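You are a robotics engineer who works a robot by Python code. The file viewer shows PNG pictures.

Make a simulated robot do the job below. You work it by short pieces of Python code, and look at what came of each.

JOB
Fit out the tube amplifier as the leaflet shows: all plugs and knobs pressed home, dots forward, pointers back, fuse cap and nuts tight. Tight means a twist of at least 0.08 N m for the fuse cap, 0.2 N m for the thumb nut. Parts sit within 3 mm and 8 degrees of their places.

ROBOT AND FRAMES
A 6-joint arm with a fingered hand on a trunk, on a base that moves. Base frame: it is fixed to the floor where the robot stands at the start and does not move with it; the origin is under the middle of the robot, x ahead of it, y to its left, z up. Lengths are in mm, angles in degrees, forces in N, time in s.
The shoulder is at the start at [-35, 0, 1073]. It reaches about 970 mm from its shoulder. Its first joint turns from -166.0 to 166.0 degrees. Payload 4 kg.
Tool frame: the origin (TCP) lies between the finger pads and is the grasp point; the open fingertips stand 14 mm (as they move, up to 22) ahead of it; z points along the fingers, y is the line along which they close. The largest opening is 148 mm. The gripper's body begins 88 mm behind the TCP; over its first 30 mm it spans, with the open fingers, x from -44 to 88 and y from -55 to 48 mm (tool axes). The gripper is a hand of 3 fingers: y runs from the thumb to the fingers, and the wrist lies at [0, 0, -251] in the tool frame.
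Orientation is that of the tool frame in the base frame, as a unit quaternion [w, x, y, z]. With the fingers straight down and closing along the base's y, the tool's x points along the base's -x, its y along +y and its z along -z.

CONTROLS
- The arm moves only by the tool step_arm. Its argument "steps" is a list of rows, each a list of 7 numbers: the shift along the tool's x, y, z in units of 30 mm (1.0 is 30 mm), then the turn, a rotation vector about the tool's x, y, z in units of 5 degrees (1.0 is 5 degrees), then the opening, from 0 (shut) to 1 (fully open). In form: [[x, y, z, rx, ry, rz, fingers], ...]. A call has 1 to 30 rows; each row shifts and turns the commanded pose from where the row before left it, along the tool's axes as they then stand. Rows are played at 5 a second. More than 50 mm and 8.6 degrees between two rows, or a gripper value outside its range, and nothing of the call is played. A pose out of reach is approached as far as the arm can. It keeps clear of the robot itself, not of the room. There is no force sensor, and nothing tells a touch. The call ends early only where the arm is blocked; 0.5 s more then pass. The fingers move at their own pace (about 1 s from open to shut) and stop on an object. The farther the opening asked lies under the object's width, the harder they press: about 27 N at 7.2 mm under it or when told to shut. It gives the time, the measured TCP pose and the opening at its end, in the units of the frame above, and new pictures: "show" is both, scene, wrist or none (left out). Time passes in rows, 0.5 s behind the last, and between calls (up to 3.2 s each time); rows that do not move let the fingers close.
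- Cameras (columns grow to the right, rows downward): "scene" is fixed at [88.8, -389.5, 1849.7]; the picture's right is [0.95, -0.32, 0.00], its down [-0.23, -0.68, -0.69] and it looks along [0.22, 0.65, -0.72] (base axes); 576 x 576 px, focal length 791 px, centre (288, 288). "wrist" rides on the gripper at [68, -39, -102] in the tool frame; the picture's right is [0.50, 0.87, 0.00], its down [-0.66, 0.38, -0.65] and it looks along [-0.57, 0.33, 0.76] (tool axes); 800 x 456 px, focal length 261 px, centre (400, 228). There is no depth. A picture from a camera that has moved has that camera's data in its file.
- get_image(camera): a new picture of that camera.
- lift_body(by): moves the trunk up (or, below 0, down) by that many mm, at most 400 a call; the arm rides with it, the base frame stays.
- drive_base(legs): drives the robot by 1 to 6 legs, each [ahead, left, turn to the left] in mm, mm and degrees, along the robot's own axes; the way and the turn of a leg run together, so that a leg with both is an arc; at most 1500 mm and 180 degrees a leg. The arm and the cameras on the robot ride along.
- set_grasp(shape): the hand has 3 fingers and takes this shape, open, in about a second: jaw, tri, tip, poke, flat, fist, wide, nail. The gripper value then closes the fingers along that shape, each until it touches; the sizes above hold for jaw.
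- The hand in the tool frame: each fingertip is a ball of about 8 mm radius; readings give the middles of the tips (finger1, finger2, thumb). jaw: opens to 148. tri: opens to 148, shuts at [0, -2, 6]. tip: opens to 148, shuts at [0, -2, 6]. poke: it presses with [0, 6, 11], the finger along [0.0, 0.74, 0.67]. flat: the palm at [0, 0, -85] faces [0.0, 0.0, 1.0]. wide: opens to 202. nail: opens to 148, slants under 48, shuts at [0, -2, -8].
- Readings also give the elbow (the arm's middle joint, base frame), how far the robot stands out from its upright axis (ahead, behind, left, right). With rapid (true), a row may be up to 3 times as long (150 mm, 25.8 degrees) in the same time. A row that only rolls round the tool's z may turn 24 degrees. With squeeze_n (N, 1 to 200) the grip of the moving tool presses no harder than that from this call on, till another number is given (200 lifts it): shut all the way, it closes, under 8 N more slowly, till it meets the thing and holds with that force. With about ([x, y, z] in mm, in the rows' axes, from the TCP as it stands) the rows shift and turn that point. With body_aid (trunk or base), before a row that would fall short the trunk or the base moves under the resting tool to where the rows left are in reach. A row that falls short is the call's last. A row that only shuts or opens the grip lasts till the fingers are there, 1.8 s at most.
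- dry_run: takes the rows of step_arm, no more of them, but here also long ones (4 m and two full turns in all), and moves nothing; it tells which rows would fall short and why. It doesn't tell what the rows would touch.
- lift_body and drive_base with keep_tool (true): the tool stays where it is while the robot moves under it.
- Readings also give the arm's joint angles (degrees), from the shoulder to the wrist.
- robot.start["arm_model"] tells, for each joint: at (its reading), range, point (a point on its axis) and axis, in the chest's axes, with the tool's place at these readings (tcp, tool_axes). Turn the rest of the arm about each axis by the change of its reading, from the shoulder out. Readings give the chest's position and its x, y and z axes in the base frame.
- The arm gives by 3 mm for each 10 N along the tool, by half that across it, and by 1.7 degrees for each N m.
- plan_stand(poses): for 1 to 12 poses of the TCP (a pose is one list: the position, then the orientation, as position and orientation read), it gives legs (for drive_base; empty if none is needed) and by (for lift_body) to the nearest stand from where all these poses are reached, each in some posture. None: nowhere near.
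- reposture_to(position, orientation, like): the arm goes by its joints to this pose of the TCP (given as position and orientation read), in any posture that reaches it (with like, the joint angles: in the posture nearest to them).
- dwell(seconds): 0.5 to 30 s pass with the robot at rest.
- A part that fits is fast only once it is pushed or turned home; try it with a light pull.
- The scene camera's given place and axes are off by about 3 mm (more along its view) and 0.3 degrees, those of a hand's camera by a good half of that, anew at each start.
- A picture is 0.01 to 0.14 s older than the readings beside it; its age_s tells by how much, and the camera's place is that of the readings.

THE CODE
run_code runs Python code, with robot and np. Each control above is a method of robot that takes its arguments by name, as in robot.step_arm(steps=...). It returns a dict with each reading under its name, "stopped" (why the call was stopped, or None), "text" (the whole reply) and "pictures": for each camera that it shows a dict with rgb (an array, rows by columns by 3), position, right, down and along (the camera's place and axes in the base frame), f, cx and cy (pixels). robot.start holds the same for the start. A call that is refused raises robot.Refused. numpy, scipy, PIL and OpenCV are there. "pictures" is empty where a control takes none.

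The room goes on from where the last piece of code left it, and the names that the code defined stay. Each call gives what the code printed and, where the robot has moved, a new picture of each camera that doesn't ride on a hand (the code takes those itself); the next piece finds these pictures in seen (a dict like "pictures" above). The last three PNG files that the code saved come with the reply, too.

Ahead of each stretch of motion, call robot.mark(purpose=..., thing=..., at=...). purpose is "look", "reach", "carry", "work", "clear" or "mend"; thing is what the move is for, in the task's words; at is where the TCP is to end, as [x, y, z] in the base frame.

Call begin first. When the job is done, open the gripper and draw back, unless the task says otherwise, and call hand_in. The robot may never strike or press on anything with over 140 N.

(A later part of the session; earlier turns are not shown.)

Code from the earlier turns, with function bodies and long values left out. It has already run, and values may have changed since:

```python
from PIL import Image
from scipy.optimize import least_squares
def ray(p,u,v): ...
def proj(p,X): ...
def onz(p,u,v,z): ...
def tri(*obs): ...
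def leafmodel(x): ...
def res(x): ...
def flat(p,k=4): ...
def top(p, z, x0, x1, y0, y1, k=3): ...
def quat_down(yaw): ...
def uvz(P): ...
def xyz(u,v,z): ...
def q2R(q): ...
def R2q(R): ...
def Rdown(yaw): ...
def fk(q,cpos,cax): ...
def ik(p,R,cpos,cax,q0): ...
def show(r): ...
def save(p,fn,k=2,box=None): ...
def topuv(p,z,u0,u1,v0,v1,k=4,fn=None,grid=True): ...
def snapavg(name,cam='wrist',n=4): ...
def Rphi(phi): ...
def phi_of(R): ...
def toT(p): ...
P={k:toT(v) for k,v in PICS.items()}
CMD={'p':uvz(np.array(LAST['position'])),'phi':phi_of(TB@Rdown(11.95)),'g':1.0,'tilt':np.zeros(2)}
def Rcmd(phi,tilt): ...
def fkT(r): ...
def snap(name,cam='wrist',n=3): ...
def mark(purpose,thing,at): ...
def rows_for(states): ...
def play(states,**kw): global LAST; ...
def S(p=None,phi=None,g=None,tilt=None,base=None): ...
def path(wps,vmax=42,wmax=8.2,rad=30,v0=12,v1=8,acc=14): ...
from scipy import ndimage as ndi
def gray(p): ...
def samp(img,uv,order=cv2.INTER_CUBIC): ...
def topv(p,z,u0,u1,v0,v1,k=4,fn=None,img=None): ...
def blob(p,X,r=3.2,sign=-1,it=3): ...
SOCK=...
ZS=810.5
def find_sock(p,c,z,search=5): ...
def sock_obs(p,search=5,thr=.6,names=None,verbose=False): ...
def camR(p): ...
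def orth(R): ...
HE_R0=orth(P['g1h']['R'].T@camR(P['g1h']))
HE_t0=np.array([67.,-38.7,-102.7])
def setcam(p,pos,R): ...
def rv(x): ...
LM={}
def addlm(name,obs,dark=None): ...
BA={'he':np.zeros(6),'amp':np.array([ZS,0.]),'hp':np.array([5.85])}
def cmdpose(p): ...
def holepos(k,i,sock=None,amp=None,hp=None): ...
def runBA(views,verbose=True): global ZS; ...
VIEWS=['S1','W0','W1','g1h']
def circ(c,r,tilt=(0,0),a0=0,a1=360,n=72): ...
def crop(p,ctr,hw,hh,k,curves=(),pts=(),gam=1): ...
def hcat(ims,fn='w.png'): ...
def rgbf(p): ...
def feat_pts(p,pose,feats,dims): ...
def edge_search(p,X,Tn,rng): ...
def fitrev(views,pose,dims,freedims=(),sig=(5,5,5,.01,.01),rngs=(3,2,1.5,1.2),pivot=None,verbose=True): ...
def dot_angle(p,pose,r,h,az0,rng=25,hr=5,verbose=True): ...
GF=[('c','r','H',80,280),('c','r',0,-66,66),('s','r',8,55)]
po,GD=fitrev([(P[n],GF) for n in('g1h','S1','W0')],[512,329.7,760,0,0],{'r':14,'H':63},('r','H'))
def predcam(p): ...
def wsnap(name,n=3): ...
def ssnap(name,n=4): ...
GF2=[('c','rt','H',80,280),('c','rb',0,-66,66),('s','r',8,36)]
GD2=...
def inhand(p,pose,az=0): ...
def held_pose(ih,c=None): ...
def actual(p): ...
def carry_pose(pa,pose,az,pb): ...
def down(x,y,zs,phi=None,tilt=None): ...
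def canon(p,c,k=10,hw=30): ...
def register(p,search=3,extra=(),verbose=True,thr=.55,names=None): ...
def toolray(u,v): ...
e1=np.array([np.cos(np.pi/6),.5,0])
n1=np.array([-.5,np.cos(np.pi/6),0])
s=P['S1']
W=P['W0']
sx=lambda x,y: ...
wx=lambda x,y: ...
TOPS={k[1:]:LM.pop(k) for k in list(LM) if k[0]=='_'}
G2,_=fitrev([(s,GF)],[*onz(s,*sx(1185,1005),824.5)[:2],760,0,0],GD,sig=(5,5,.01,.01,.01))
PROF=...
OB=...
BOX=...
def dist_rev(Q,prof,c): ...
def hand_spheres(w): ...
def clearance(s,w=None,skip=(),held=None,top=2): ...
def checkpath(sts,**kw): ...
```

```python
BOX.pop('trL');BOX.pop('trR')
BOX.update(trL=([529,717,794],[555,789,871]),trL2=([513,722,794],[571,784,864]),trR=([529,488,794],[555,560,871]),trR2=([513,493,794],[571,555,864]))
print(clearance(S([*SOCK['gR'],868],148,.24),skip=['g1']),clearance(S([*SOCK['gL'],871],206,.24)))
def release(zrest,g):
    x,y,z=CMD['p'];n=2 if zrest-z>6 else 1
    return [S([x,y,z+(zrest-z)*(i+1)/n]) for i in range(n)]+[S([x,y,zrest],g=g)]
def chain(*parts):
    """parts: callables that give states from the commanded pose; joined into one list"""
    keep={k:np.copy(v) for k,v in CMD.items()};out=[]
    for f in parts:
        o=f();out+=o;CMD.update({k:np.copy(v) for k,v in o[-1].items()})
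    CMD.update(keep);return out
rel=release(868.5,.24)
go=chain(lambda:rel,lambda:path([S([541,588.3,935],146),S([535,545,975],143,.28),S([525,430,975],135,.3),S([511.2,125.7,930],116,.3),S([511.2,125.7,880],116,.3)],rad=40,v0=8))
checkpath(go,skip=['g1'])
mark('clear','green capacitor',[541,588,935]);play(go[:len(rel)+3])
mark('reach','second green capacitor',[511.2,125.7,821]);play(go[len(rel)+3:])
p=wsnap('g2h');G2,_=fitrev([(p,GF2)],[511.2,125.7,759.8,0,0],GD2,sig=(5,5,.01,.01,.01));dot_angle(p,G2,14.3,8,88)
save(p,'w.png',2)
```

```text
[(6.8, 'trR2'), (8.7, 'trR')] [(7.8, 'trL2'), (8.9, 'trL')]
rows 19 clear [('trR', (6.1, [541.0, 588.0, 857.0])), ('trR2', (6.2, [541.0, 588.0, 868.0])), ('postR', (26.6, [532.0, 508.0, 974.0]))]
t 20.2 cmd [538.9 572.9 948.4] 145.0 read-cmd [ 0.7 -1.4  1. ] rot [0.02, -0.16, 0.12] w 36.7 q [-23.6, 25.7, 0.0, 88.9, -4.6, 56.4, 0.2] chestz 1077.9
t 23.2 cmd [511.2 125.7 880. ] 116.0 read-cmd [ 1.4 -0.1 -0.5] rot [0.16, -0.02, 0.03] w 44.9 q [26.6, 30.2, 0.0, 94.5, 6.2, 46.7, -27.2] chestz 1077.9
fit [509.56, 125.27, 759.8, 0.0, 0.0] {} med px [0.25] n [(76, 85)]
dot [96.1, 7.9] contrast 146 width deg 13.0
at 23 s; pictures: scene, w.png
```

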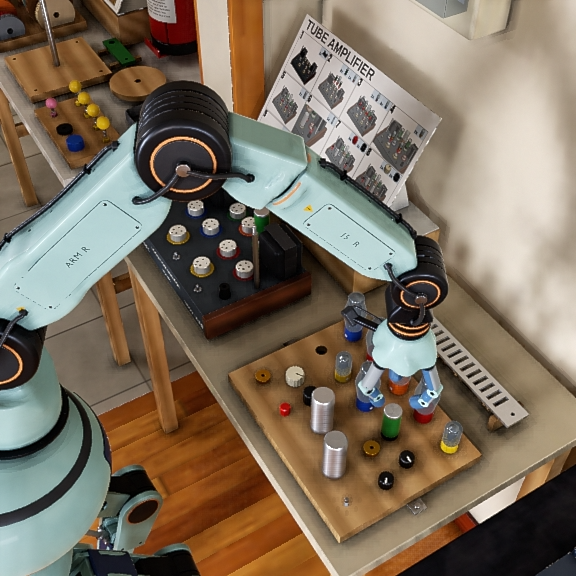

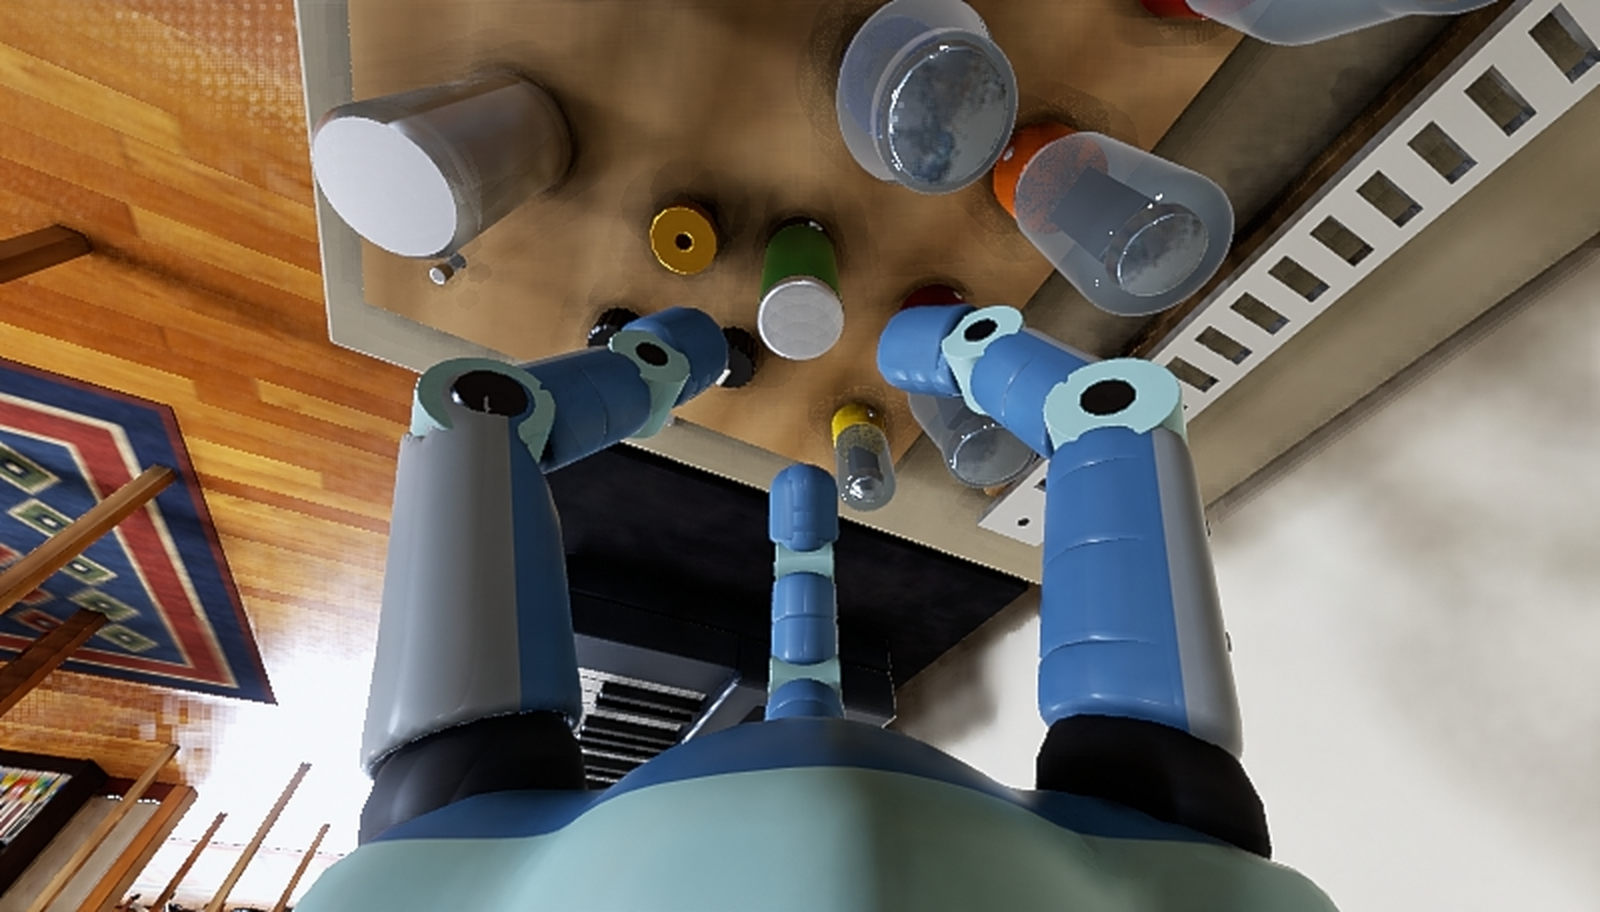

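```python
addlm('nutR',[('S1',sx(1014,1299)),('g2h',(684/2,241/2))],5)
addlm('plR',[('S1',(1538/3,1242/3)),('g2h',(1023/2,522/2))],5.5)
addlm('fusetop',[('W0',wx(98,98)),('g2h',(437/2,275/2))])
VIEWS.append('g2h');runBA(VIEWS)
for n in('Sg1h','Sg1c','Sg1e'): setcam(P[n],P['S1']['position'],camR(P['S1']))
p=P['g2h'];G2,_=fitrev([(p,GF2)],[510,125.4,759.8,0,0],GD2,sig=(5,5,.01,.01,.01));dot_angle(p,G2,14.3,8,92)
fitrev([(P['S1'],GF2)],[510,125.4,759.8,0,0],GD2,sig=(5,5,.01,.01,.01));dot_angle(P['W0'],G2,14.3,8,92)
hcat([crop(p,proj(p,G2[:3]+[0,0,25]),30,42,10,[circ(G2[:3],14.2),circ(G2[:3]+[0,0,65.4],13.9)],gam=.7),crop(p,proj(p,[578,57,780]),25,35,12,gam=.7)])
```

```text
S1 d [-1.9, -1.39, -1.14, -0.01, 0.04, 0.1] rms 0.13 39 []
W0 d [-0.47, -0.23, -0.27, 0.0, 0.02, -0.15] rms 0.13 17 []
W1 d [0.04, 0.08, -0.03, 0.06, -0.04, -0.06] rms 0.09 31 []
g1h d [0.08, -0.01, -0.12, -0.07, 0.02, -0.08] rms 0.12 21 []
g1c d [-0.23, -0.11, 0.15, 0.01, 0.02, 0.12] rms 0.08 18 []
g2h d [0.15, 0.07, 0.03, 0.0, -0.04, 0.01] rms 0.02 3 []
he [0.54, -1.87, -0.29, -0.14, 0.18, 0.19] amp [811.7, -0.13] 5.74
{'yR': [408.9, 587.0], 'yL': [409.3, 691.0], 'b1': [473.3, 740.8], 'b2': [473.0, 674.8], 'r1': [472.9, 602.9], 'r2': [472.8, 536.9], 'gL': [541.2, 688.6], 'or': [541.0, 638.6], 'gR': [540.9, 588.7]}
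{'nutL': [389.7, 325.8, 771.4], 'plL': [699.2, 341.6, 772.8], 'g1top': [511.4, 329.2, 821.9], 'plBL': [721.8, 355.5, 772.8], 'creamin': [438.6, 297.8, 775.7], 'postLtip': [472.4, 786.9, 946.8], 'nutR': [465.1, 112.7, 772.6], 'plR': [698.1, 44.9, 773.0], 'fusetop': [380.1, 58.0, 775.9]}
fit [509.99, 125.58, 759.8, 0.0, 0.0] {} med px [0.23] n [(76, 85)]
dot [96.0, 7.9] contrast 144 width deg 13.0
fit [510.11, 124.96, 759.8, -0.0, 0.0] {} med px [0.17] n [(83, 85)]
dot [86.3, 6.5] contrast 135 width deg 18.0
crop origin 370 95 k 10
crop origin 405 189 k 12
at 23 s; pictures: w.png
```

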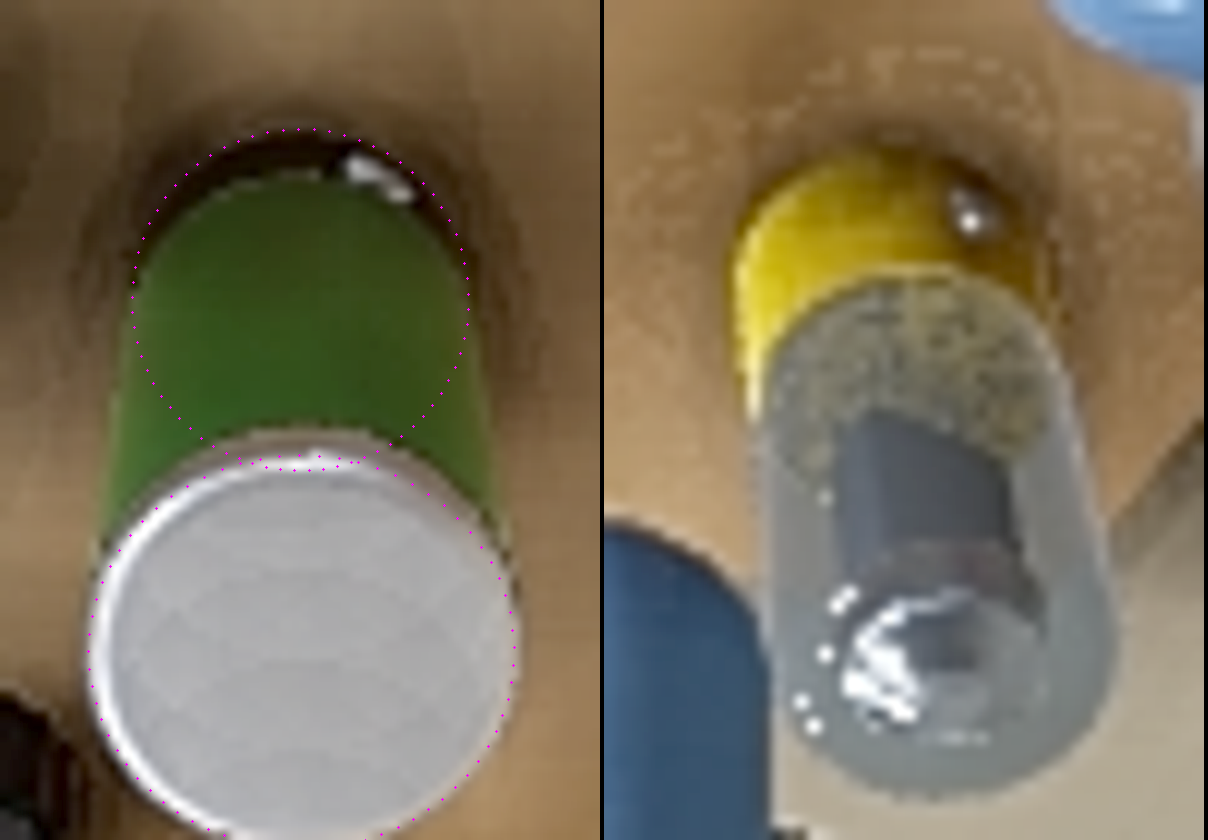

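```python
def dot_angle(p,pose,r,h,az0,rng=25,hr=5,verbose=True):
    Rt=rv([pose[3],pose[4],0]);a=np.radians(az0+np.arange(-rng,rng+.1,.5));hh=h+np.arange(-hr,hr+.01,.25);A,H=np.meshgrid(a,hh)
    X=np.array(pose[:3])+np.stack([r*np.cos(A),r*np.sin(A),H],-1)@Rt.T
    I=ndi.gaussian_filter(samp(p['rgb'].min(2).astype(np.float32),proj(p,X)),(2,4),mode='nearest');bg=np.percentile(I,30);w=np.clip(I-bg-.3*(I.max()-bg),0,.35*(I.max()-bg))
    lab,n=ndi.label(w>0);w=w*(lab==lab[np.unravel_index(I.argmax(),I.shape)])
    o=np.degrees((w*A).sum()/w.sum()),(w*H).sum()/w.sum()
    if verbose: print('dot',np.round(o,1).tolist(),'contrast',round(float(I.max()-bg)),'width deg',(w.sum(0)>0).sum()*.5)
    return o
dot_angle(P['g2h'],G2,14.3,8,90)
for k in SOCK: OB['s_'+k]=('sock',*SOCK[k],794)
for k in('b1','r1','or','r2','b2','y1','y2','can1','can2','cream','fcap','jewel','kB','kA','fuse'): OB[k]=(OB[k][0],OB[k][1]-.9,OB[k][2]-.4,760)
OB['nutR']=('nut',465.1,112.7,760)
st_=path([S([509.9,125.4,850],116,.28),S([509.9,125.4,821],116,.28)],rad=12,v1=6);checkpath(st_,skip=['g2']);play(st_)
p=wsnap('g2a');poa,_=fitrev([(p,GF2)],G2,GD2,sig=(5,5,.01,.01,.01));aza=dot_angle(p,poa,14.3,8,88)[0]
r=play([S(g=0)])
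assert 24<r['width']<29
OB.pop('g2');hz=821-759.8-1.5
mark('carry','second green capacitor',[*SOCK['gL'],ZS+hz])
phi=180+116-aza
st_=path([S([509.9,125.4,935],120),S([525,300,985],150),S([541,520,990],190),S([*SOCK['gL'],975],phi),S([*SOCK['gL'],ZS+hz+20],phi)],rad=35,v0=6)
assert checkpath(st_[3:],w=24,held=(hz+14,14.5),skip=['board','s_gL'])>-100
checkpath(st_,w=24,held=(hz+14,14.5),skip=['board','s_gL'])
```

```text
dot [91.6, 8.1] contrast 128 width deg 24.5
rows 4 clear [('b2', (12.2, [510.0, 125.0, 821.0])), ('or', (20.1, [510.0, 125.0, 821.0])), ('r2', (34.8, [510.0, 126.0, 862.0]))]
t 24.5 cmd [509.9 125.4 821. ] 116.0 read-cmd [ 1.5  0.2 -1.2] rot [0.07, -0.09, 0.03] w 40.6 q [26.3, 36.0, 0.0, 95.5, 6.9, 40.0, -27.9] chestz 1077.9
fit [509.93, 126.21, 759.8, 0.0, 0.0] {} med px [0.22] n [(73, 85)]
dot [92.0, 8.4] contrast 120 width deg 21.0
t 25.9 cmd [509.9 125.4 821. ] 116.0 read-cmd [ 1.7 -0.  -1.2] rot [0.07, -0.09, 0.03] w 25.4 q [26.3, 36.0, 0.0, 95.5, 6.9, 39.9, -27.9] chestz 1077.9
rows 17 clear [('trL', (13.9, [541.0, 689.0, 928.0])), ('b2', (14.6, [510.0, 130.0, 850.0])), ('trL2', (18.9, [541.0, 689.0, 921.0]))]
rows 20 clear [('b2', (13.4, [510.0, 125.0, 824.0])), ('trL', (13.9, [541.0, 689.0, 928.0])), ('nutR', (18.6, [510.0, 125.0, 824.0]))]
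at 26 s; pictures: scene
```

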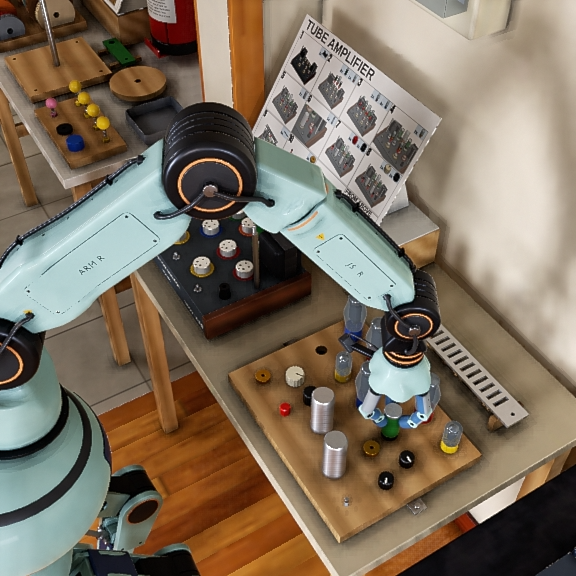

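```python
play(st_)
p=wsnap('g2c');register(p)
pr,az=carry_pose(P['g2a'],poa+[0,0,1.5,0,0],aza,p);print(np.round(pr,2).tolist(),az,SOCK['gL'])
po,_=fitrev([(p,GF2)],pr,GD2,sig=(.6,.6,1.5,2,2),pivot=54);d=dot_angle(p,po,14.3,8,az)
hcat([crop(p,proj(p,po[:3]+[0,0,25]),45,75,6,[circ(po[:3],GD2['rb'],po[3:]),circ(po[:3]+rv([po[3],po[4],0])@[0,0,GD2['H']],GD2['rt'],po[3:])],[holepos('gL',i) for i in range(5)],gam=.7),np.array(Image.fromarray(p['rgb']).resize((1200,684),Image.LANCZOS))])
```

```text
t 30.4 cmd [541.2 688.6 891.4] 204.0 read-cmd [-0.3  1.1 -0.2] rot [0.24, 0.08, 0.13] w 25.2 q [-33.5, 38.8, 0.0, 76.4, -6.3, 56.7, -48.1] chestz 1077.9
reg n 12 d [0.07, 1.05, 0.52, 0.03, -0.05, 0.05] rms 0.12
[540.5, 689.75, 832.22, 0.03, -0.05] 180.04727279257943 [541.2 688.6]
fit [540.64, 688.68, 832.86, -0.46, -0.13] {} med px [0.11] n [(68, 85)]
dot [177.8, 8.0] contrast 215 width deg 23.5
crop origin 356 101 k 6
at 30 s; pictures: scene, w.png
```

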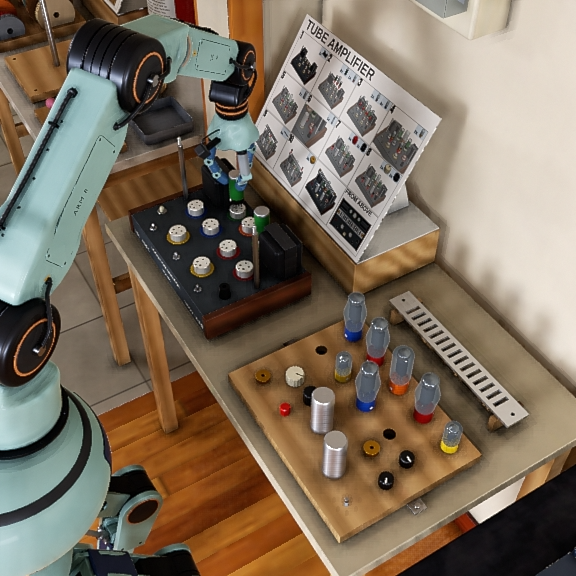

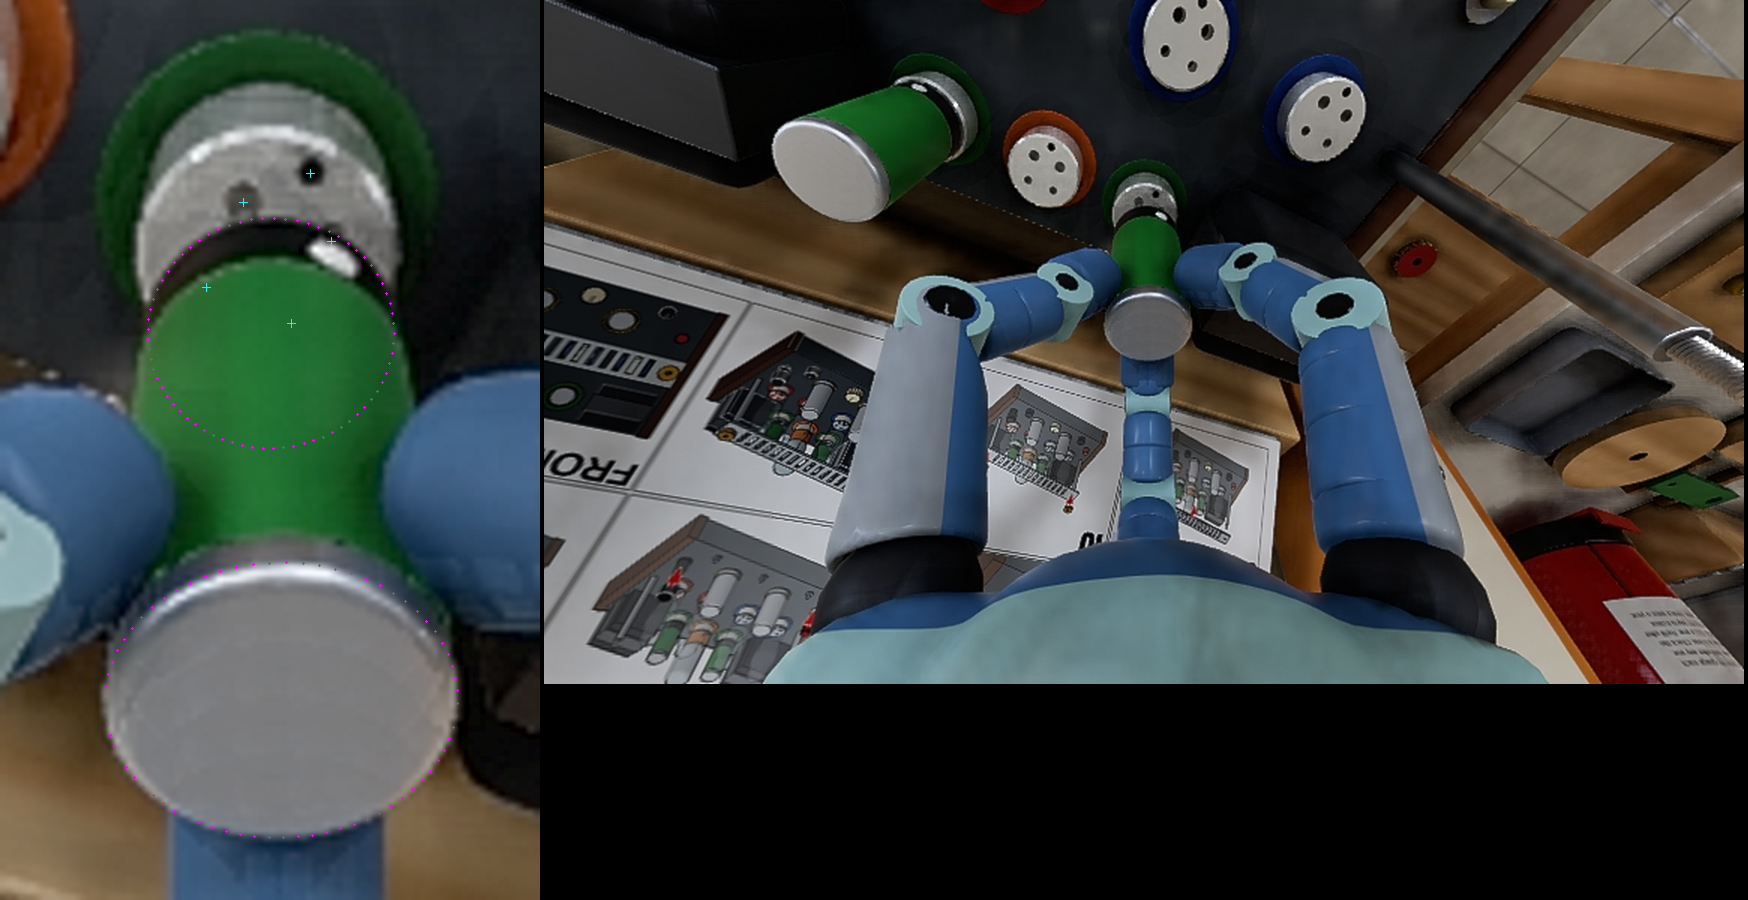

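```python
def insert(p,po,az,target,zseat,give=13,ff=(0,-.5),azt=180+BA['amp'][1],pin=10,tiltfix=True):
    """states that take the held part (pose po in picture p) to its seat and press"""
    tip=po[:3]+rv([po[3],po[4],0])@[0,0,-pin*.5]
    dphi=((azt-az+180)%360-180) if az is not None else 0
    dxy=np.array(target)-tip[:2];x,y=CMD['p'][:2]+dxy;drop=po[2]-zseat;z0=CMD['p'][2];zs=z0-drop
    hs=[drop*.8]+[h for h in(13,9,5,1.5) if h<drop*.8-2]+[-h for h in np.arange(2.5,give-1,3.5)]+[-give]
    print('corr',np.round(dxy,2).tolist(),round(dphi,1),'seat cmd z',round(zs,1))
    return [S([x+ff[0]*max(0,-h)/13,y+ff[1]*max(0,-h)/13,zs+h],CMD['phi']+dphi) for h in hs],zs
q,_=fitrev([(p,GF2)],[*SOCK['gR'],ZS,0,0],GD2,sig=(.15,.15,5,1,1));dot_angle(p,np.r_[SOCK['gR'],ZS,0,0],14.3,8,180)
side=crop(p,proj(p,[*SOCK['gR'],ZS+10]),45,40,8,gam=.7)
st_,zs=insert(p,po,d[0],SOCK['gL'],ZS+.6)
mark('work','second green capacitor',[*SOCK['gL'],zs]);play(st_)
p=wsnap('g2d');register(p);q,_=fitrev([(p,GF2)],[*SOCK['gL'],813,0,0],GD2,sig=(.15,.15,5,1,1));dot_angle(p,np.r_[SOCK['gL'],ZS,0,0],14.3,8,180)
hcat([side,canon(p,[*SOCK['gL'],ZS],10,28)])
```

```text
fit [540.71, 588.82, 812.68, 0.51, 0.25] {} med px [0.31] n [(78, 85)]
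dot [184.3, 6.9] contrast 190 width deg 26.0
crop origin 202 45 k 8
corr [0.53, -0.03] 2.1 seat cmd z 870.8
t 32.5 cmd [541.7 688.1 857.8] 206.0 read-cmd [ 0.3  1.7 14.2] rot [0.41, -0.41, 0.02] w 26.8 q [-33.3, 40.4, 0.0, 77.3, -6.5, 53.8, -50.0] chestz 1079.1
reg n 12 d [-1.01, 0.73, 13.64, 0.41, -0.6, -0.02] rms 0.12
fit [541.17, 688.6, 814.2, 0.51, -1.31] {} med px [0.08] n [(51, 85)]
dot [179.3, 7.6] contrast 178 width deg 24.5
at 32 s; pictures: scene, w.png
```

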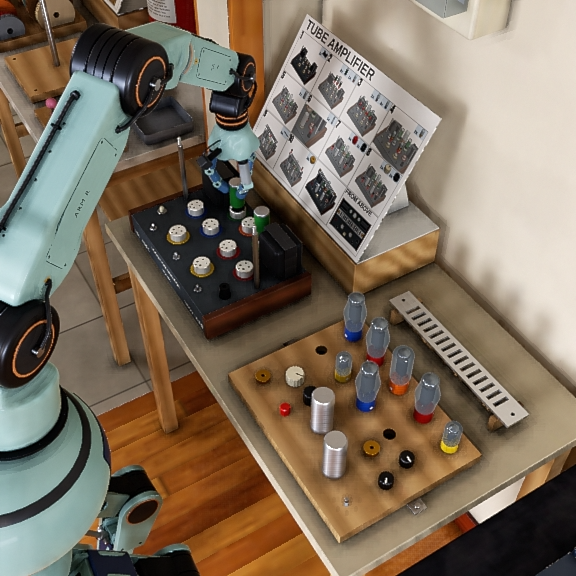

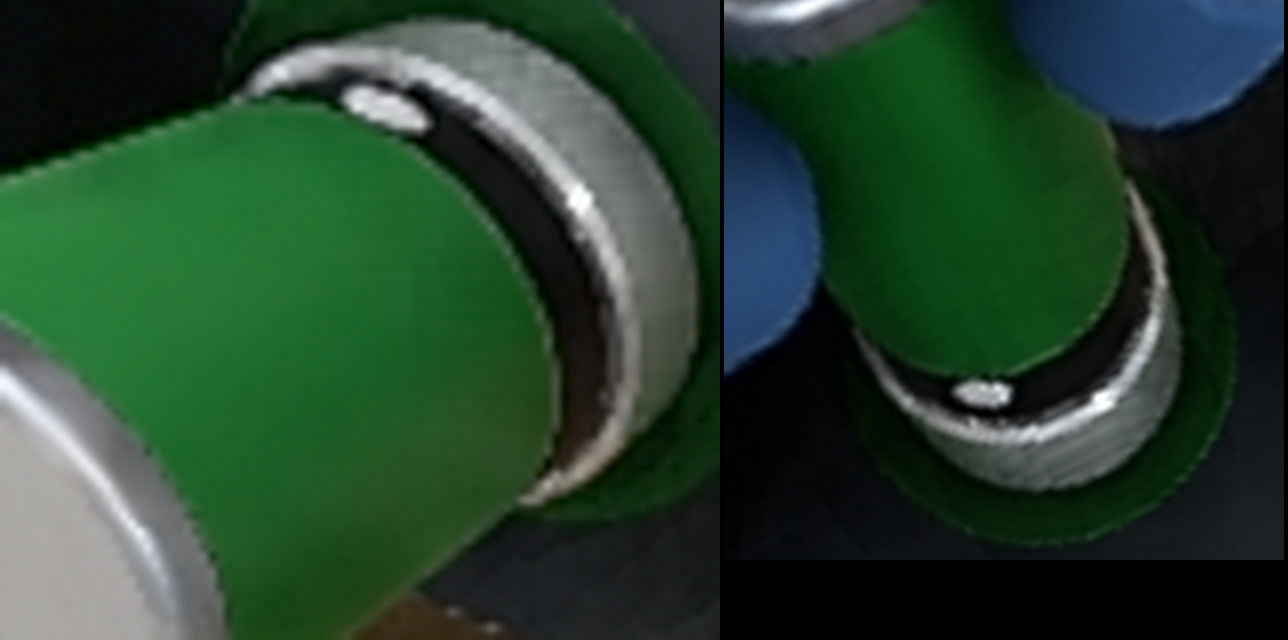

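```python
s=ssnap('Sg2d',8)
TOPF=[('c','rt','H',80,280)]
fitrev([(P['g2d'],GF2),(s,TOPF+[('c','rb',0,-66,66),('s','r',8,36)])],[*SOCK['gL'],813,0,-1],GD2,sig=(.3,.3,5,1,1))
fitrev([(P['g2c'],GF2),(s,TOPF+[('s','r',30,56)])],[*SOCK['gR'],813,0,0],GD2,sig=(.3,.3,5,1,1))
fitrev([(P['g2d'],GF2),(s,TOPF+[('s','r',30,56)])],[*SOCK['gR'],813,0,0],GD2,sig=(.3,.3,5,1,1))
fitrev([(P['g1h'],GF2),(P['S1'],TOPF+[('c','rb',0,-66,66),('s','r',8,36)])],[511.5,329.6,760,0,0],GD2,sig=(3,3,5,.01,.01))
fitrev([(P['g2h'],GF2),(P['S1'],TOPF+[('c','rb',0,-66,66),('s','r',8,36)])],[510,125.3,760,0,0],GD2,sig=(3,3,5,.01,.01))
cs=[circ([*SOCK['gL'],ZS],14.2,a0=150,a1=330),circ([*SOCK['gL'],ZS+GD2['H']],GD2['rt']),circ([*SOCK['gR'],ZS+GD2['H']],GD2['rt'])]
hcat([crop(s,proj(s,[541,660,ZS+30]),32,34,14,cs,gam=.7),crop(s,proj(s,[541,660,ZS+30]),32,34,14,gam=.7)])
```

```text
fit [541.07, 688.44, 813.79, 0.15, -0.84] {} med px [0.15, 0.1] n [(57, 85), (71, 85)]
fit [540.46, 589.05, 813.12, 0.42, 0.25] {} med px [0.29, 0.43] n [(77, 85), (61, 62)]
fit [540.46, 589.08, 813.1, 0.38, 0.13] {} med px [0.21, 0.42] n [(81, 85), (60, 62)]
fit [511.47, 329.75, 758.87, -0.0, 0.0] {} med px [0.29, 0.25] n [(85, 85), (72, 85)]
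fit [510.17, 125.28, 759.38, -0.0, 0.0] {} med px [0.29, 0.18] n [(78, 85), (84, 85)]
crop origin 211 170 k 14
crop origin 211 170 k 14
at 32 s; pictures: w.png
```

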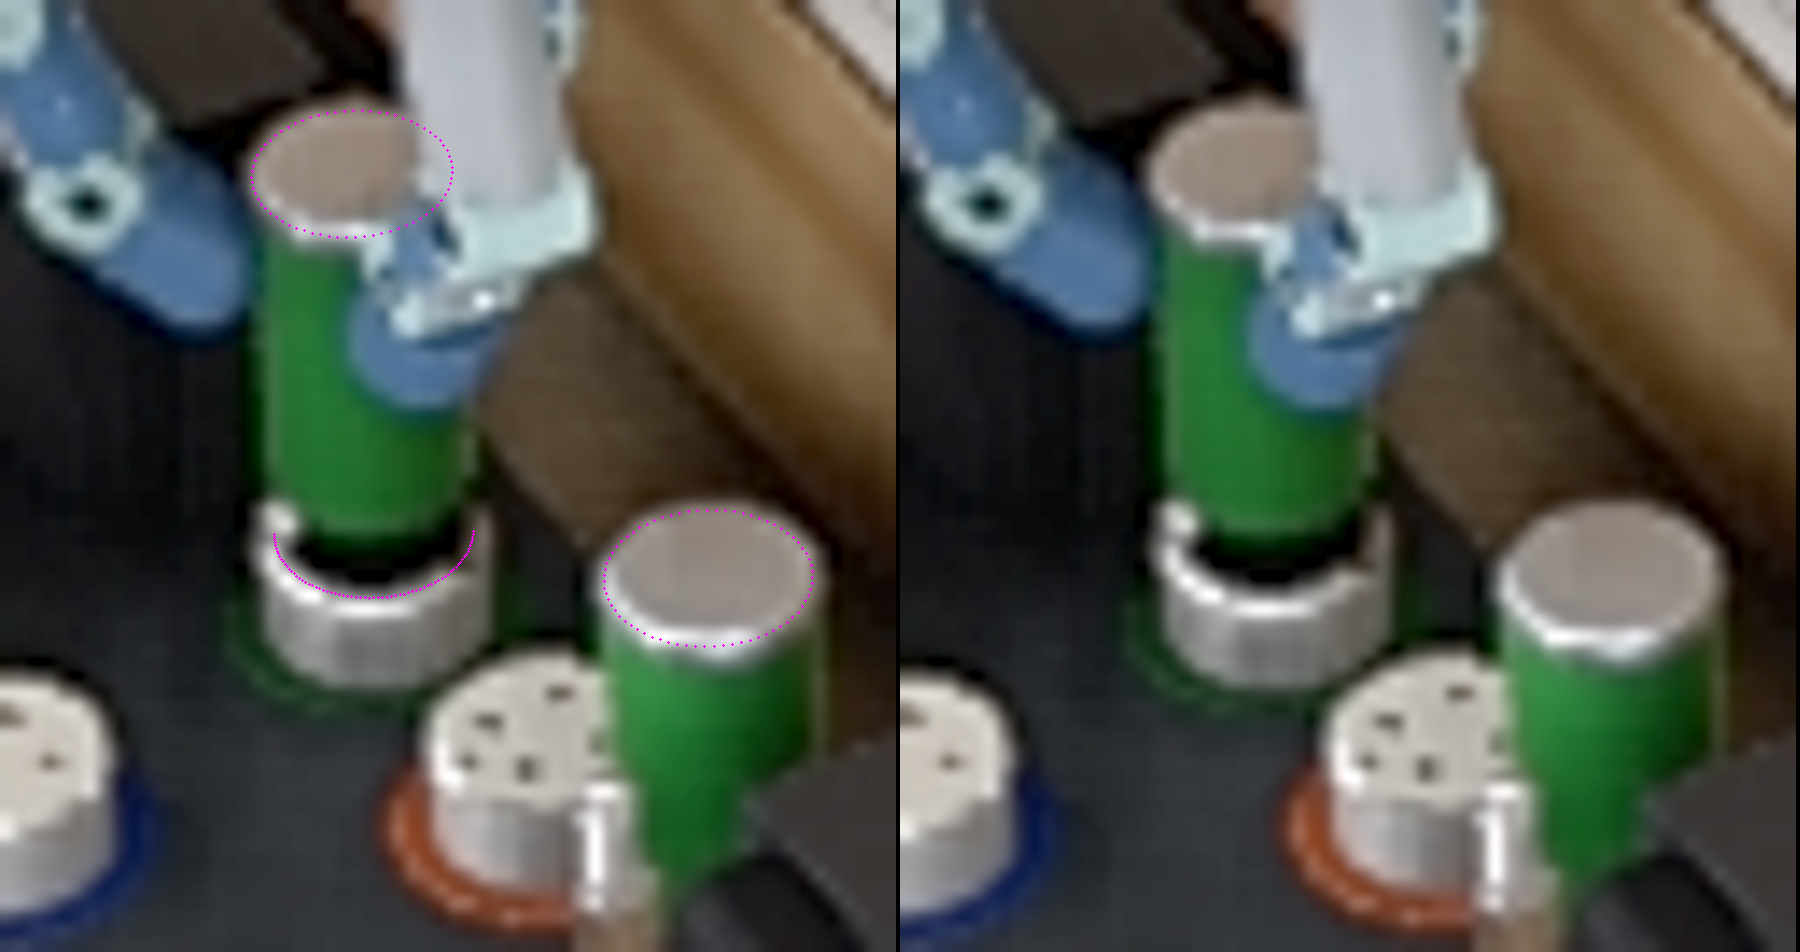

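```python
s=P['Sg2d']
o,_=fitrev([(P['g1c'],[('c','r',0,0,354)]),(s,[('c','r',0,0,354)])],[511.5,329.7,759,0,0],{'r':10.5},('r',),sig=(3,3,5,.01,.01))
for n in('g1h','g2h','g1c'): print(n,proj(P[n],[579,193,800]))
ims=[crop(P['g2h'],(556,108),68,58,7,gam=.8),crop(P['S1'],proj(P['S1'],[579,193,805]),18,30,14,gam=.8),crop(P['W0'],proj(P['W0'],[579,193,805]),26,30,14,gam=.8)]
hcat(ims)
```

```text
fit [511.31, 329.96, 757.31, -0.0, 0.0] {'r': 10.13} med px [0.09, 0.19] n [(60, 60), (60, 60)]
g1h [ 217.5 -174.4]
g2h [540.6 100.6]
g1c [159.7 306.9]
crop origin 488 50 k 7
crop origin 383 340 k 14
crop origin 257 182 k 14
at 32 s; pictures: none, as the robot has not moved
```

View /workdir/runs/start0/w.png

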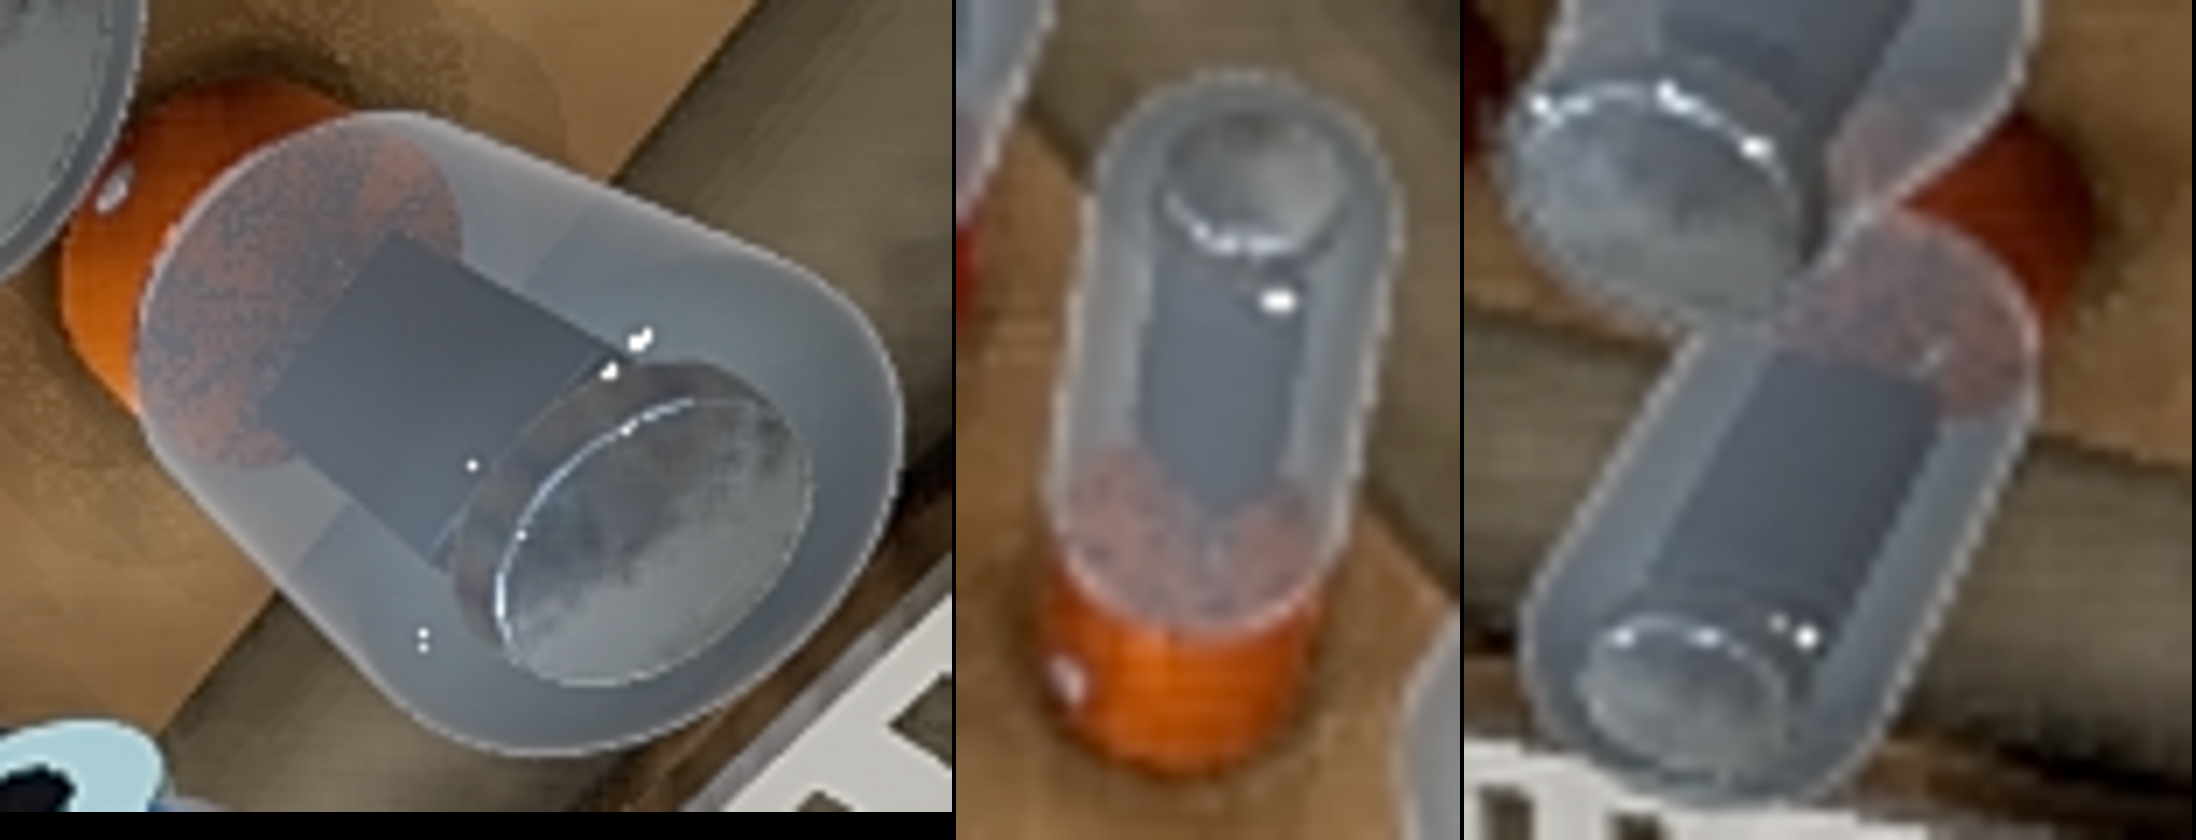

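```python
import os,glob,time
_n=[0]
def hcat(ims,fn=None):
    _n[0]+=1;h=max(i.shape[0] for i in ims);Image.fromarray(np.hstack([np.pad(i,((0,h-i.shape[0]),(0,4),(0,0))) for i in ims])).save(fn or f'v{_n[0]}.png');time.sleep(.3)
def full(p,k=1.5): return np.array(Image.fromarray(p['rgb']).resize((int(p['rgb'].shape[1]*k),int(p['rgb'].shape[0]*k)),Image.LANCZOS))
def model_pts(p,pose,feats,dims): return [feat_pts(p,pose,feats,dims)[0]]
RF=[('c','rb',0,-60,60),('s','r',32,70),('c','r','h1',-60,60),('c','rt','H',140,220)]
RD={'rb':16,'r':19,'h1':26,'rt':14,'H':88}
vs=[(P['g2h'],RF),(P['S1'],RF),(P['W0'],RF)]
OR,RD=fitrev(vs,[578.8,193.2,759.1,0,0],RD,('rb','r','h1','rt','H'),sig=(3,3,.01,.01,.01),rngs=(4,3,2,1.5,1.2))
for n in('g2h','S1'): dot_angle(P[n],OR,RD['rb']+.3,8,172,hr=6)
hcat([crop(p,proj(p,OR[:3]+[0,0,50]),a,b,k,model_pts(p,OR,RF,RD)+[circ(OR[:3]+[0,0,76],RD['r'],n=30)],gam=.8) for p,a,b,k in((P['g2h'],75,62,6),(P['S1'],18,30,12),(P['W0'],26,30,12))])
```

```text
fit [578.97, 193.02, 759.1, -0.0, -0.0] {'rb': 16.41, 'r': 18.04, 'h1': 28.26, 'rt': 10.28, 'H': 91.44} med px [0.19, 0.3, 0.33] n [(74, 84), (75, 84), (70, 84)]
dot [182.1, 7.1] contrast 121 width deg 17.0
dot [180.7, 8.0] contrast 106 width deg 25.5
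crop origin 471 42 k 6
crop origin 383 339 k 12
crop origin 256 184 k 12
at 32 s; pictures: v1.png
```

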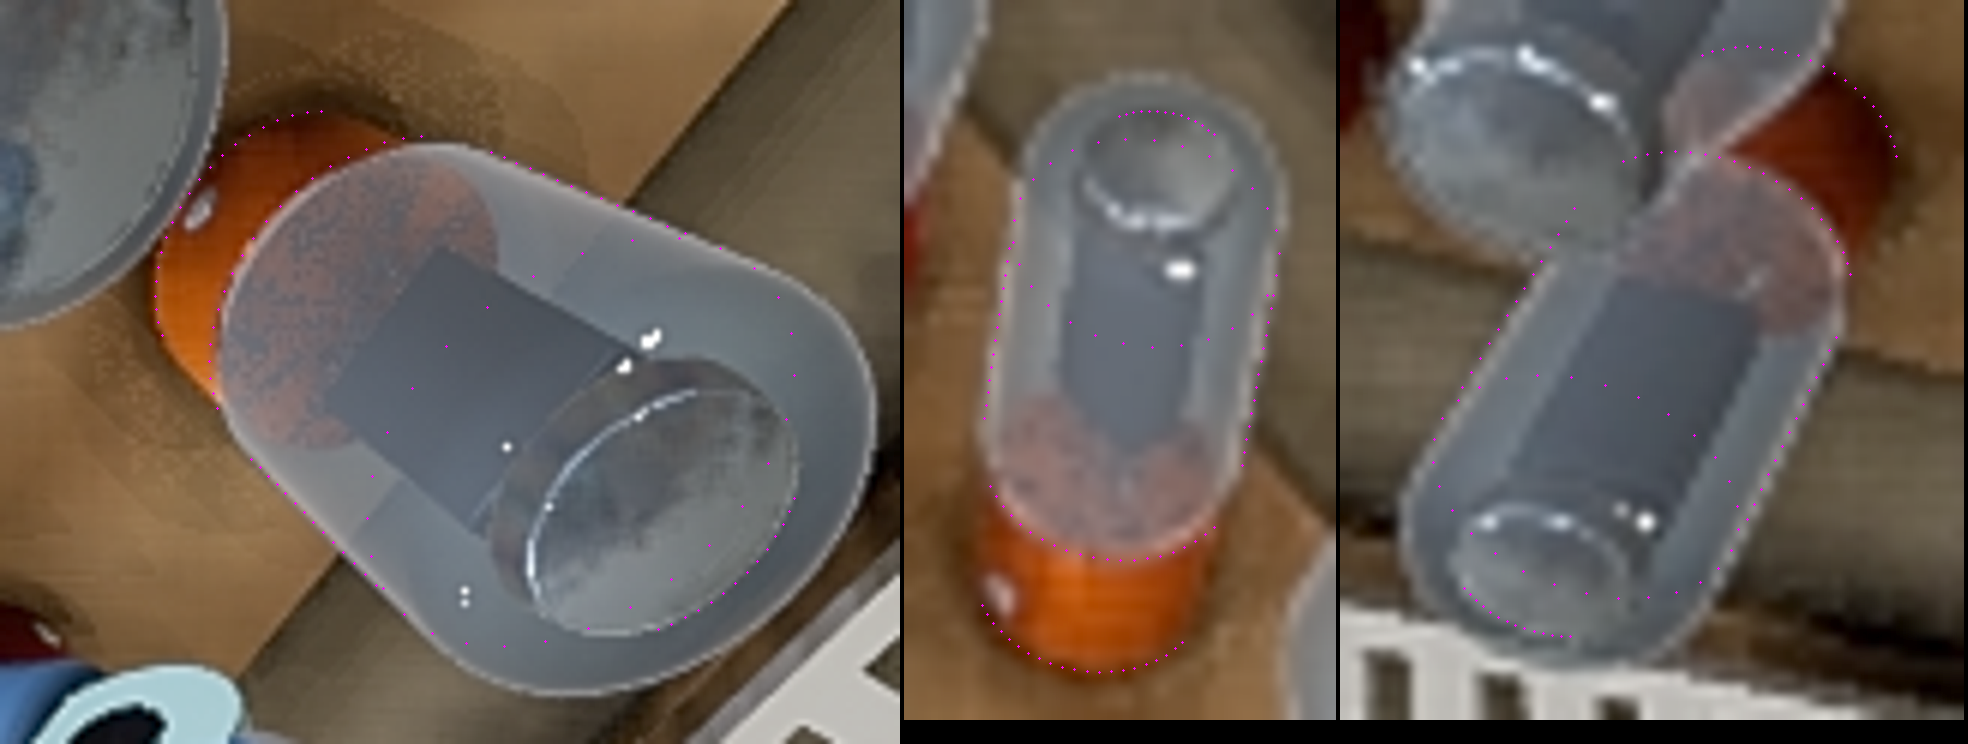

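```python
OB['g2']=('green',*SOCK['gL'],ZS);OB['or']=('rect',579,193,759);PROF['rect']=[(16.4,0),(16.4,20),(18.2,26),(18.2,82),(13,93),(6,97)]
def leave_and_reach(thing,nxt,zrest,grel,wps,skip,nup=3,dry=False,rad=40,v1=6):
    rel=release(zrest,grel);go=chain(lambda:rel,lambda:path(wps(),rad=rad,v0=8,v1=v1))
    c=checkpath(go,skip=skip)
    if dry or c<3: print('not played');return go
    k=len(rel)
    mark('clear',thing,go[k-1]['p']);play(go[:k])
    mark('reach',nxt,go[-1]['p']);play(go[k:]);return go
g=50/148
go=leave_and_reach('second green capacitor','orange tube',871,.24,lambda:[S([541.3,688.6,945],205),S([545,540,972],198,.3),S([565,330,950],188,g),S([579,193,925],181.5,g),S([579,193,835],181.5,g)],['g2'])
p=wsnap('ora');poa,_=fitrev([(p,RF)],OR,RD,sig=(5,5,.01,.01,.01));aza=dot_angle(p,poa,RD['rb']+.3,7.5,181,hr=6)[0]
hcat([crop(p,(402,185),70,85,5,model_pts(p,poa,RF,RD),gam=.8)])
```

```text
rows 21 clear [('or', (6.8, [579.0, 193.0, 847.0])), ('trL', (7.0, [542.0, 688.0, 859.0])), ('trL2', (8.0, [542.0, 688.0, 871.0]))]
t 34.0 cmd [541.7 688.1 871. ] 206.0 read-cmd [0.  1.6 0.8] rot [0.11, -0.02, 0.13] w 31.9 q [-33.3, 40.3, 0.0, 77.3, -6.5, 54.3, -50.0] chestz 1077.8
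t 37.9 cmd [579. 193. 835.] 181.5 read-cmd [ 0.6 -0.3 -0.5] rot [0.23, 0.28, 0.42] w 48.8 q [17.2, 38.7, 0.0, 85.3, 4.2, 47.0, -82.3] chestz 1077.8
fit [579.87, 193.35, 759.1, -0.0, -0.0] {} med px [0.32] n [(74, 84)]
dot [180.9, 6.9] contrast 102 width deg 18.5
crop origin 332 100 k 5
at 38 s; pictures: scene, v2.png
```

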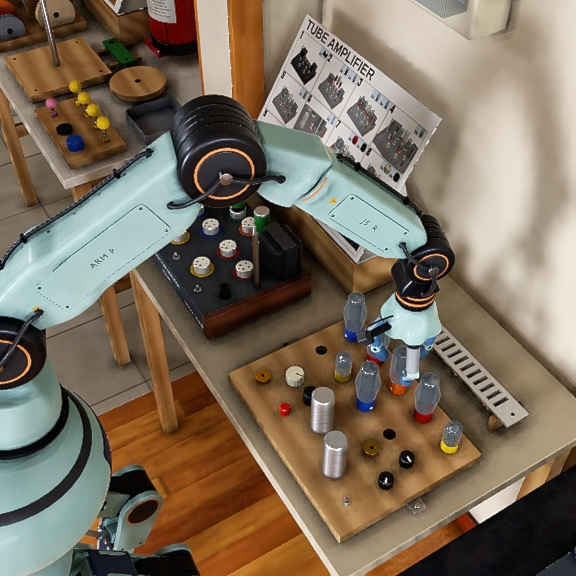

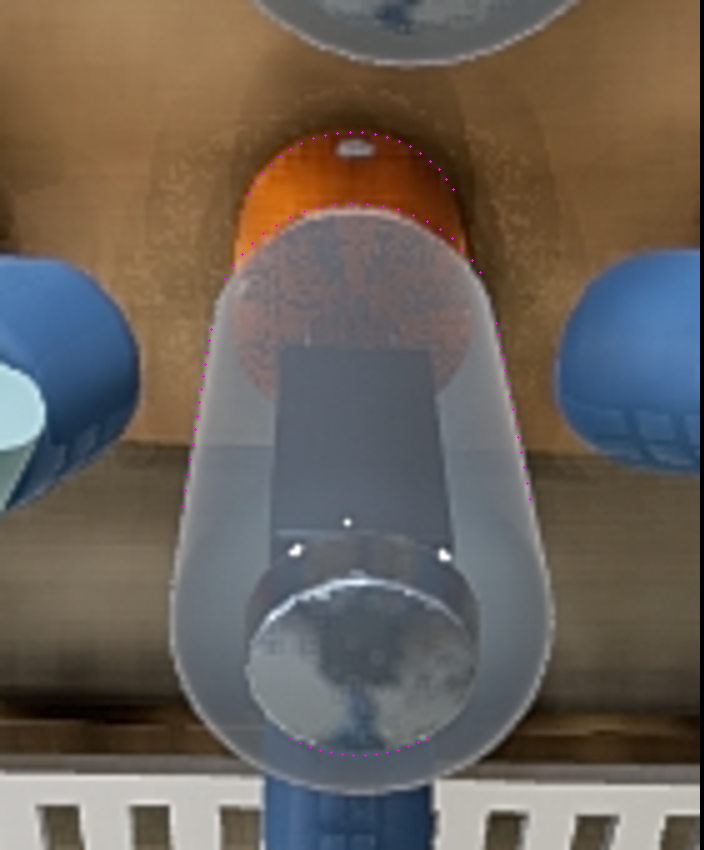

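```python
RF2=[('c','rb',0,-60,60),('s','r',32,48),('c','r1','h1',-60,60),('c','rt','H',120,240),('c','rd','Hd',102,258)]
RD2=dict(RD,r1=RD['r'],rd=18,Hd=83)
_,RD2=fitrev([(P['ora'],RF2)],poa,RD2,('rb','r','r1','rt','rd','Hd'),sig=(.01,.01,.01,.01,.01))
def grip_and_carry(thing,key,shift,wrange,wps,held,skip,dry=False):
    st0=[S(CMD['p']+[shift[0],shift[1],0],g=max(0,CMD['g']-.035))] if np.hypot(*shift)>.45 else []
    st0=st0+[S(st0[-1]['p'] if st0 else None,g=0)]
    r=play(st0)
    if not wrange[0]<r['width']<wrange[1]: print('odd width');return None
    OB.pop(key,None);st_=path(wps(),rad=35,v0=6);c=checkpath(st_,w=r['width'],held=held,skip=['board']+skip)
    if c<3: print('not played');return st_
    mark('carry',thing,st_[-1]['p']);play(st_);return st_
dv=(poa[:2]-CMD['p'][:2])*.8;hz=835-759.1-1.5;phi=181.5+180-aza
T=SOCK['or']
r=grip_and_carry('orange tube','or',dv,(31,38),lambda:[S([*CMD['p'][:2],965]),S([560,400,995],phi),S([545,580,995],phi),S([*T,985],phi),S([*T,ZS+1.4+hz+19],phi)],(hz+13,17),['s_or'])
p=wsnap('orc');register(p)
pr,az=carry_pose(P['ora'],poa+[-dv[0],-dv[1],1.5,0,0],aza,p);print(np.round(pr,2).tolist(),az,T)
po,_=fitrev([(p,RF2)],pr,RD2,sig=(.6,.6,1.5,2,2),pivot=70);d=dot_angle(p,po,RD['rb']+.3,7,az,hr=6)
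hcat([crop(p,(402,180),70,85,5,model_pts(p,po,RF2,RD2),[holepos('or',i) for i in range(5)],gam=.8),full(p,1.25)])
```

```text
fit [579.87, 193.35, 759.1, -0.0, -0.0] {'rb': 16.49, 'r': 17.97, 'r1': 17.56, 'rt': 10.03, 'rd': 19.88, 'Hd': 81.35} med px [0.2] n [(101, 118)]
t 39.2 cmd [579.7 193.3 835. ] 181.5 read-cmd [ 0.6  0.1 -0.1] rot [0.19, 0.17, 0.31] w 32.6 q [17.1, 38.8, 0.0, 85.2, 4.1, 47.0, -82.1] chestz 1077.8
rows 18 clear [('r2', (11.4, [580.0, 193.0, 838.0])), ('r1', (13.7, [580.0, 193.0, 838.0])), ('g1', (16.9, [541.0, 636.0, 956.0]))]
t 43.2 cmd [541.  638.6 906.5] 180.6 read-cmd [-1.   1.5  0.5] rot [-0.03, 0.25, 0.33] w 32.6 q [-29.4, 33.6, 0.0, 82.9, -5.6, 55.3, -29.1] chestz 1077.8
reg n 16 d [-1.01, 0.99, 0.52, 0.15, 0.1, 0.12] rms 0.13
[540.05, 639.86, 832.62, 0.15, 0.1] 180.12403620334905 [541.  638.6]
fit [540.47, 639.43, 832.14, 0.28, -0.48] {} med px [0.3] n [(84, 118)]
dot [179.9, 5.8] contrast 212 width deg 20.0
crop origin 332 95 k 5
at 43 s; pictures: scene, v3.png
```

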